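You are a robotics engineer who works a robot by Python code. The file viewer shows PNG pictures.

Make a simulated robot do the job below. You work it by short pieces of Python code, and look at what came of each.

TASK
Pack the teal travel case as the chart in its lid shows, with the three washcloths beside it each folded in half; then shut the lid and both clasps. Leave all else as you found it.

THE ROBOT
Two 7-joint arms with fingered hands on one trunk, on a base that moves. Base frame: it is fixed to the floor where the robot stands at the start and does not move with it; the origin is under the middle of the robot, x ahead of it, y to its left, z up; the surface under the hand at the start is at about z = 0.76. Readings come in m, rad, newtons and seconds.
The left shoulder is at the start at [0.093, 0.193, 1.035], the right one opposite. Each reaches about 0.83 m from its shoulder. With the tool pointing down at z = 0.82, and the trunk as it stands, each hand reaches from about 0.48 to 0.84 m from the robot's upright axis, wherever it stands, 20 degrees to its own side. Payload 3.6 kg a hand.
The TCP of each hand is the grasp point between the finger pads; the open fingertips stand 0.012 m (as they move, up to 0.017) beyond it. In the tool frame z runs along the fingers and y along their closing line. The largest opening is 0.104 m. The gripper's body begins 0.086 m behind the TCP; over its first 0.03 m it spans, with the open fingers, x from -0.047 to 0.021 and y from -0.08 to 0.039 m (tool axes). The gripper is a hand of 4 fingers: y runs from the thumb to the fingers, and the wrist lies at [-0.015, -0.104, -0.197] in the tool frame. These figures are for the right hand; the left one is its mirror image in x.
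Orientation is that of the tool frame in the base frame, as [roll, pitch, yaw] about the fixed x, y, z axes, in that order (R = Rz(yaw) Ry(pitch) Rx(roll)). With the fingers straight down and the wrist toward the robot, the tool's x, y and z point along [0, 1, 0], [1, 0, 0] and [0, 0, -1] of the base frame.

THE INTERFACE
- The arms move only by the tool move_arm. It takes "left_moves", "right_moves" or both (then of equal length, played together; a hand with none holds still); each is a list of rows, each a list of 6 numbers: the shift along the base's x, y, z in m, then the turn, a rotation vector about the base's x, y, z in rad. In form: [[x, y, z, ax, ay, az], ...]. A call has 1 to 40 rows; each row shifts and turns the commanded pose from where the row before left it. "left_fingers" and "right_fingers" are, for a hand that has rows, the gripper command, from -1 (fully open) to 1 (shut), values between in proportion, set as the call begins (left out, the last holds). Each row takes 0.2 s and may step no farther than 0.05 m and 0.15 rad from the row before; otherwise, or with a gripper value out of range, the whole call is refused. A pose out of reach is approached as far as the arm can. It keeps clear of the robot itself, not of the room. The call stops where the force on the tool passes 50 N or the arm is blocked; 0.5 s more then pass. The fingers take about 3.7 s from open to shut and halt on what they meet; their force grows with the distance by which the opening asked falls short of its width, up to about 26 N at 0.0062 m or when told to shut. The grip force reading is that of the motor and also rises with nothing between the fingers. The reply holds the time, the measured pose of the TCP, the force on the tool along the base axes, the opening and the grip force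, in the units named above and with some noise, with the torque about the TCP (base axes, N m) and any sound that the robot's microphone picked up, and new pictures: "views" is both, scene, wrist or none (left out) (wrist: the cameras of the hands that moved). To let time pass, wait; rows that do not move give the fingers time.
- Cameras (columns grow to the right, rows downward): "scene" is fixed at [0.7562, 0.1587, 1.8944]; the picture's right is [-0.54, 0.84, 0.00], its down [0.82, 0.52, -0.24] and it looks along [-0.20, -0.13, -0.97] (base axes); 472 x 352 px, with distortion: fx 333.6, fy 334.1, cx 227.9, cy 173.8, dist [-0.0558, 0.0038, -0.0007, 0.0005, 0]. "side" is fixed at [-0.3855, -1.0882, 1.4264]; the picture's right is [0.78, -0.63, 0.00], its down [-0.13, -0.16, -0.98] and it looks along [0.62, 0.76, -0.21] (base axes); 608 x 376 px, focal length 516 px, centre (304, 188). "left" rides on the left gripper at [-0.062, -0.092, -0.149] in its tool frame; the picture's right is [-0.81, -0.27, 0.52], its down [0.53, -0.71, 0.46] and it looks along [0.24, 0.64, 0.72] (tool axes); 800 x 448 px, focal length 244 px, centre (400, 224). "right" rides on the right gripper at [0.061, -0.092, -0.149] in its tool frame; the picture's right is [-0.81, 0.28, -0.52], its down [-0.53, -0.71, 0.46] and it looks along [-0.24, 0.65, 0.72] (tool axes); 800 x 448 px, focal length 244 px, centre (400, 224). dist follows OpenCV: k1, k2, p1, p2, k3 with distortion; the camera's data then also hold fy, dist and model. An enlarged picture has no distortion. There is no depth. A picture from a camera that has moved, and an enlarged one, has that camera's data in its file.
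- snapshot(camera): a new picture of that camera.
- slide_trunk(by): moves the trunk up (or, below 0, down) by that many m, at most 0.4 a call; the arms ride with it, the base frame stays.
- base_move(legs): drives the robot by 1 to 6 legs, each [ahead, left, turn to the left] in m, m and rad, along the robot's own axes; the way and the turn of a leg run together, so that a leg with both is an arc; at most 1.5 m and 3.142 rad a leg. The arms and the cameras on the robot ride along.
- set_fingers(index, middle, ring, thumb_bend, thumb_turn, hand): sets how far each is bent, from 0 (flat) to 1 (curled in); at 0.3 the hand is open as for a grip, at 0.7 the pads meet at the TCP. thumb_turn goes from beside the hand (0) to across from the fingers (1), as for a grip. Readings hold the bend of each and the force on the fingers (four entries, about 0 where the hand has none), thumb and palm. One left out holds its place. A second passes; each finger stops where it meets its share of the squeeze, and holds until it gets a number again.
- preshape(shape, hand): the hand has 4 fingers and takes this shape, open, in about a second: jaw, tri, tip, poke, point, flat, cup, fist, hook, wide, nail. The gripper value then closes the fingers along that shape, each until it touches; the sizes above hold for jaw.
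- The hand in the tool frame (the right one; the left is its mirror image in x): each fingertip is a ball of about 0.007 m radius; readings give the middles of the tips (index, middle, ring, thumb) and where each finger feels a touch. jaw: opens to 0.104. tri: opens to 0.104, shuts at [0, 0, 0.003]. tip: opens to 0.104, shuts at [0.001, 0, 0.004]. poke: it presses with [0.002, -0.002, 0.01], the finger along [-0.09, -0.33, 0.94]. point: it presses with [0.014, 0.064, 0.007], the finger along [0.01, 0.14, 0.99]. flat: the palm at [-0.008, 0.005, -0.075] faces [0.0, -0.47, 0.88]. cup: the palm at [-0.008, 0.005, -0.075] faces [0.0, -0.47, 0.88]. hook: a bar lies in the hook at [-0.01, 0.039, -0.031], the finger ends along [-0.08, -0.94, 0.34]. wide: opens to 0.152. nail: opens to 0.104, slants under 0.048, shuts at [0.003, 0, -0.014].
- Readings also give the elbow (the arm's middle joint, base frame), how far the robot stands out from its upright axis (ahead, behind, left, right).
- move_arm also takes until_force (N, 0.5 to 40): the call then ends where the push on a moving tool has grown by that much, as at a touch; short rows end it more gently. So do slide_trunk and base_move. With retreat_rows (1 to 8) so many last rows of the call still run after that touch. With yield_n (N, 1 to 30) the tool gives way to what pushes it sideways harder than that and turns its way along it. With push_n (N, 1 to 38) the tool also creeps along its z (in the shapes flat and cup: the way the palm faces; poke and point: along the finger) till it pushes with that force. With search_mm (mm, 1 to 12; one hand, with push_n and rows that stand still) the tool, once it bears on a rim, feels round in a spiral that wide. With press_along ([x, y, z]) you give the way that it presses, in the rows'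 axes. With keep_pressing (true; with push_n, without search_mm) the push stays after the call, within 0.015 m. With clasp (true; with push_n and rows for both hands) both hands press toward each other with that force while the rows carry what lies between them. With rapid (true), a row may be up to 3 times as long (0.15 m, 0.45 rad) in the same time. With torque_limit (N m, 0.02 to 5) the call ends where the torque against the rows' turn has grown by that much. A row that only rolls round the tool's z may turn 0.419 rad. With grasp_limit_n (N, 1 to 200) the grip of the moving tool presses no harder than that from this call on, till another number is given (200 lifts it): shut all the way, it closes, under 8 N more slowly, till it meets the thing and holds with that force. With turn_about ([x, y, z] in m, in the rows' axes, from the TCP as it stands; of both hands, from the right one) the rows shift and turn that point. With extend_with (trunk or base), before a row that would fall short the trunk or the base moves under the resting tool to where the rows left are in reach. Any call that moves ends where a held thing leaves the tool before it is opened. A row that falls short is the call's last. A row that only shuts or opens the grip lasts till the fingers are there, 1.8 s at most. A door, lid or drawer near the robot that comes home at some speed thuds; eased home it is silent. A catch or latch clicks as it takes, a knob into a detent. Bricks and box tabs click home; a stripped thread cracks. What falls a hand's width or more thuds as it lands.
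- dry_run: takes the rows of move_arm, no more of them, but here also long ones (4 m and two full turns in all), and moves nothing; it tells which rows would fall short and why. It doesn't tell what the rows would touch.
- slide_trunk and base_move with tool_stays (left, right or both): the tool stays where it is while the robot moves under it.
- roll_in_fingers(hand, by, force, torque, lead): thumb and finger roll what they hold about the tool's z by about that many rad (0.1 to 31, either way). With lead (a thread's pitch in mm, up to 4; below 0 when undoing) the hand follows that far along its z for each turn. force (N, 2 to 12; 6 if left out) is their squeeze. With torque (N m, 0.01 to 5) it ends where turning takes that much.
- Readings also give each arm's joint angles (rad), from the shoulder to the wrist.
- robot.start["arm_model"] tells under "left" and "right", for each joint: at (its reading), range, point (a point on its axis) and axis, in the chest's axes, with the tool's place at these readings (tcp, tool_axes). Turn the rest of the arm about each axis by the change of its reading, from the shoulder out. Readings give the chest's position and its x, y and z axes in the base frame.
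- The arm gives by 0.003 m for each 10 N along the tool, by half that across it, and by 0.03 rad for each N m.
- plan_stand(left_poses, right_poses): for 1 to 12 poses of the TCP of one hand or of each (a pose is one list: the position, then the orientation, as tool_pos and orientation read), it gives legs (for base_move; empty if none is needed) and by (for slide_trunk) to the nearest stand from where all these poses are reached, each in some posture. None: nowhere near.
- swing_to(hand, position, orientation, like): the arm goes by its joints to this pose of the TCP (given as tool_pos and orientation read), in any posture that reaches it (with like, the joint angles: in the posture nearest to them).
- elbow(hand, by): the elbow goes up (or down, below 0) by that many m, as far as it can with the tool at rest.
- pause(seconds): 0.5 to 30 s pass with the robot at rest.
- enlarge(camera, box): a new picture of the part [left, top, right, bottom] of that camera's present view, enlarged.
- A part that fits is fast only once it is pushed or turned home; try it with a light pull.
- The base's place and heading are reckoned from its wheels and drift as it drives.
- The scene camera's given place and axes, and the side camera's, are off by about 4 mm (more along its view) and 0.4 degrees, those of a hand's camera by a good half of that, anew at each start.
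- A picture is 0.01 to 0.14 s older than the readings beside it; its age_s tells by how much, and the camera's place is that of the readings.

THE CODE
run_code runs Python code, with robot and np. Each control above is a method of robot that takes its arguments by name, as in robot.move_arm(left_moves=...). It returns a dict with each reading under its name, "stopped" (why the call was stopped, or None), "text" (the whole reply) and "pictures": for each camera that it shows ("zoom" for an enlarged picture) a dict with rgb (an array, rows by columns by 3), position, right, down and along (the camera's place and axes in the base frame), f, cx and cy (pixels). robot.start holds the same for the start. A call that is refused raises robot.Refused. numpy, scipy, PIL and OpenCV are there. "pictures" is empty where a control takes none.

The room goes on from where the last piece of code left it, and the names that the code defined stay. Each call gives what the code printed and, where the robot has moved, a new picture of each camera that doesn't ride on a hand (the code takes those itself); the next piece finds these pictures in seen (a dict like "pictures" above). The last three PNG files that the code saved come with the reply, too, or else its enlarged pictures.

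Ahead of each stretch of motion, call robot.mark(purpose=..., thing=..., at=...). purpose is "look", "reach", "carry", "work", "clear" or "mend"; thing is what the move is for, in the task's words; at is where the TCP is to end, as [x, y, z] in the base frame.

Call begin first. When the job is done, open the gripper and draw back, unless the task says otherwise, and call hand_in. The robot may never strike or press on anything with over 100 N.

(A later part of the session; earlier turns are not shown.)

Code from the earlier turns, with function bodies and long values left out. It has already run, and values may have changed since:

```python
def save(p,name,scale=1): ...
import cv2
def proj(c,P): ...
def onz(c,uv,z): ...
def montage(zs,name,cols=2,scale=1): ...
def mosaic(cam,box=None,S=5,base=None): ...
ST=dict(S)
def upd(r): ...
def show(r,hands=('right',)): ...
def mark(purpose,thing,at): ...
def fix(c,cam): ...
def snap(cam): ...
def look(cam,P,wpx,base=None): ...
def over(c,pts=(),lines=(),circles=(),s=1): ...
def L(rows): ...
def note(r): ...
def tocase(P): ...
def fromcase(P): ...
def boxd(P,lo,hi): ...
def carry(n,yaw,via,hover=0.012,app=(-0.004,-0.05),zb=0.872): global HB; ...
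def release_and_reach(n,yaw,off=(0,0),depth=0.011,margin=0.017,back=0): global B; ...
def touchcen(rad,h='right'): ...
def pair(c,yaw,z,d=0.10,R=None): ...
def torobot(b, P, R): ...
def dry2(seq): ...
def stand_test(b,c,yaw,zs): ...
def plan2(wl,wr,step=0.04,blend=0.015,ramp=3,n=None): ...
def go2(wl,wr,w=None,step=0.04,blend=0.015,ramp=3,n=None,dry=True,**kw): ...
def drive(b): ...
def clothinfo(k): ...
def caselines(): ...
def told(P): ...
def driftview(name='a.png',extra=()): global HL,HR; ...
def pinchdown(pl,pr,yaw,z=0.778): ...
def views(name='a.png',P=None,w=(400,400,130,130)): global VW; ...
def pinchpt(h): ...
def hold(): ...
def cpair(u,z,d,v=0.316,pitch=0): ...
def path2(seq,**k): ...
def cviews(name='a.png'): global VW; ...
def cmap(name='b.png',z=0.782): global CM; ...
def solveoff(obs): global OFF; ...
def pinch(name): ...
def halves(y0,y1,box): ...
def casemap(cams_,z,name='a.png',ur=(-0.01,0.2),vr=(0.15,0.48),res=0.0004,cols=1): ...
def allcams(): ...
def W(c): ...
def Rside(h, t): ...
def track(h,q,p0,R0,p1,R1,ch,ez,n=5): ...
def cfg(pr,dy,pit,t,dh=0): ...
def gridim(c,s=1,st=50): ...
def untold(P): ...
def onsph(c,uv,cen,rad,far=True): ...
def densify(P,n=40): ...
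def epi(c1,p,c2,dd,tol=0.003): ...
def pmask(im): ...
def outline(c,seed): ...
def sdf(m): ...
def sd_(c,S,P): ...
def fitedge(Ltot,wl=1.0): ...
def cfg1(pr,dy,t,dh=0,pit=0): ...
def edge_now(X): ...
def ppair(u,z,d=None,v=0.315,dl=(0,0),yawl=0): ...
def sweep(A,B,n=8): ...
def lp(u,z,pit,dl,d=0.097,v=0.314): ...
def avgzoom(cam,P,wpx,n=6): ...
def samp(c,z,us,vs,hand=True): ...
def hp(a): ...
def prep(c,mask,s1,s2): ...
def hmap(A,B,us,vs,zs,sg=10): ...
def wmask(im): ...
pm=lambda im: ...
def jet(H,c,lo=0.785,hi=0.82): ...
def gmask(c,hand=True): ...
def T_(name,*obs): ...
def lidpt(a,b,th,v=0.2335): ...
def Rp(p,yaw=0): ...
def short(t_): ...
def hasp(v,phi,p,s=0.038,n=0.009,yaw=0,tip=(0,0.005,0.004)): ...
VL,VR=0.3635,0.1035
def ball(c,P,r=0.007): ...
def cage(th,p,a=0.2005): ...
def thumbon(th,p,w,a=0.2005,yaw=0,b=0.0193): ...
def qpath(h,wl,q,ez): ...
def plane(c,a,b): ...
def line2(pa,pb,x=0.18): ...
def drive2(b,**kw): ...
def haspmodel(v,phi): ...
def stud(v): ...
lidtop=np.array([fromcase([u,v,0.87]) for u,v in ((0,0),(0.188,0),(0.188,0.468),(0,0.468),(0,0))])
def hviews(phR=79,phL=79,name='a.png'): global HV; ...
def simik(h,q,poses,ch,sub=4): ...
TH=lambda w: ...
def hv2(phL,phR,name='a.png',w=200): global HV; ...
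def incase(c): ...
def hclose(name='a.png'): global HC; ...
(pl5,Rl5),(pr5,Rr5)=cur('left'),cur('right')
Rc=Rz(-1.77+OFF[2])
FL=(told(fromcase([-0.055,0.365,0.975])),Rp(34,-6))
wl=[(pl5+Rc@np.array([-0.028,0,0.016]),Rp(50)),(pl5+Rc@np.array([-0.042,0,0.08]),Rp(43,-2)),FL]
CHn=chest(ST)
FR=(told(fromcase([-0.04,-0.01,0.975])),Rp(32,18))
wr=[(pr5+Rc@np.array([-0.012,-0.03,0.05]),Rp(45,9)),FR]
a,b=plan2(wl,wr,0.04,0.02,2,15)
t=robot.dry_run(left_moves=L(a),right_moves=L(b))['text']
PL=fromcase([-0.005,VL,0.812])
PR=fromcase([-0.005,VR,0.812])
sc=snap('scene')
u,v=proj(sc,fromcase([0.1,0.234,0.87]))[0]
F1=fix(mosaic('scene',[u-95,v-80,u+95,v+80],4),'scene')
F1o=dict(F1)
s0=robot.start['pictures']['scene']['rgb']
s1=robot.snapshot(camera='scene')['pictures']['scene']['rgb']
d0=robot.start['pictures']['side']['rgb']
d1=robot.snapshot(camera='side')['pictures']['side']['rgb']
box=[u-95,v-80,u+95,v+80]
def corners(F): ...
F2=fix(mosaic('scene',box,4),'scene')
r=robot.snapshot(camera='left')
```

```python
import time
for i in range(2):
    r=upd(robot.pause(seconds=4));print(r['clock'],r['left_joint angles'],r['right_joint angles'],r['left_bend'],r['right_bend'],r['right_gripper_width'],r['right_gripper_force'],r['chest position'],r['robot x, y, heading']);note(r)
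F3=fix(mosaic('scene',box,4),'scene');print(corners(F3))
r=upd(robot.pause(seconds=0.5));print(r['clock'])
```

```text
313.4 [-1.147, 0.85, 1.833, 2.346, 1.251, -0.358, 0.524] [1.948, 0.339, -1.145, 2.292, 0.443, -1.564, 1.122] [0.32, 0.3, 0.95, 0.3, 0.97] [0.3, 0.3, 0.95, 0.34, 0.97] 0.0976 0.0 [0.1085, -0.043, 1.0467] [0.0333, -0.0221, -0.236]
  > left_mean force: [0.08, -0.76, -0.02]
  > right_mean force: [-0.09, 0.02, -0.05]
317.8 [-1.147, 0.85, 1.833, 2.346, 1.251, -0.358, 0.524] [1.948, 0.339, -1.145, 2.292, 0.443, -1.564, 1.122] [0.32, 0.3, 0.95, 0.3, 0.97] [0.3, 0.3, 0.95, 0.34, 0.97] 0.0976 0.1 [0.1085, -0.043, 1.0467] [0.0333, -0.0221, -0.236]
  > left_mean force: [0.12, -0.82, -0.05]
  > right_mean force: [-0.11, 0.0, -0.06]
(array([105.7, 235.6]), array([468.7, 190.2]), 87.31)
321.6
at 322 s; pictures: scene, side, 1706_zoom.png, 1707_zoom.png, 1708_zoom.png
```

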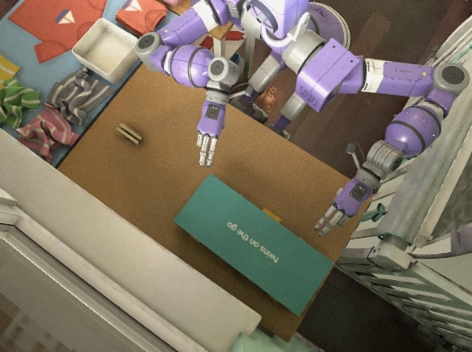

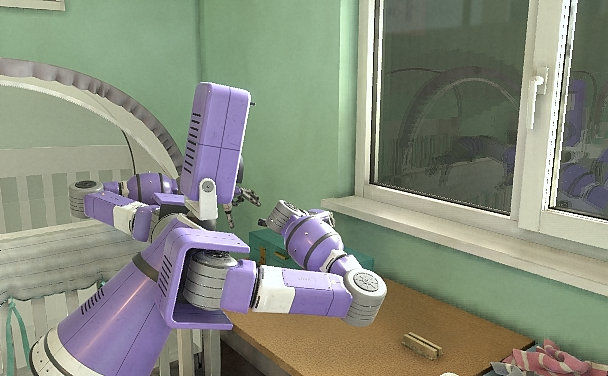

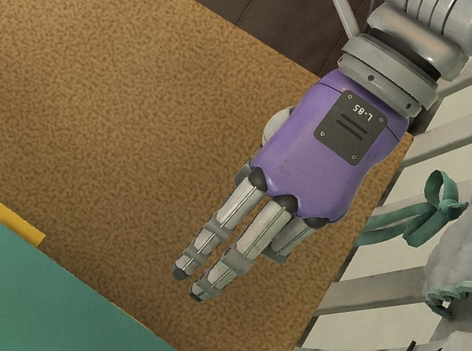

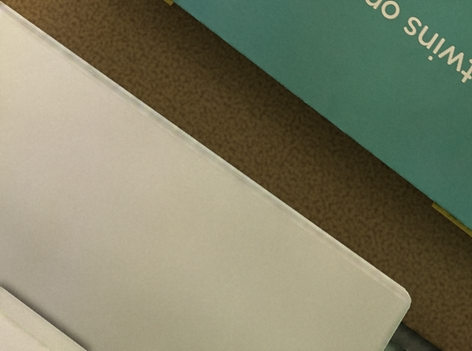

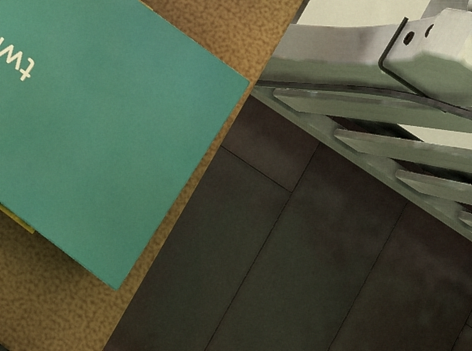

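Request:
hand_in()

```text
Handed in.
```

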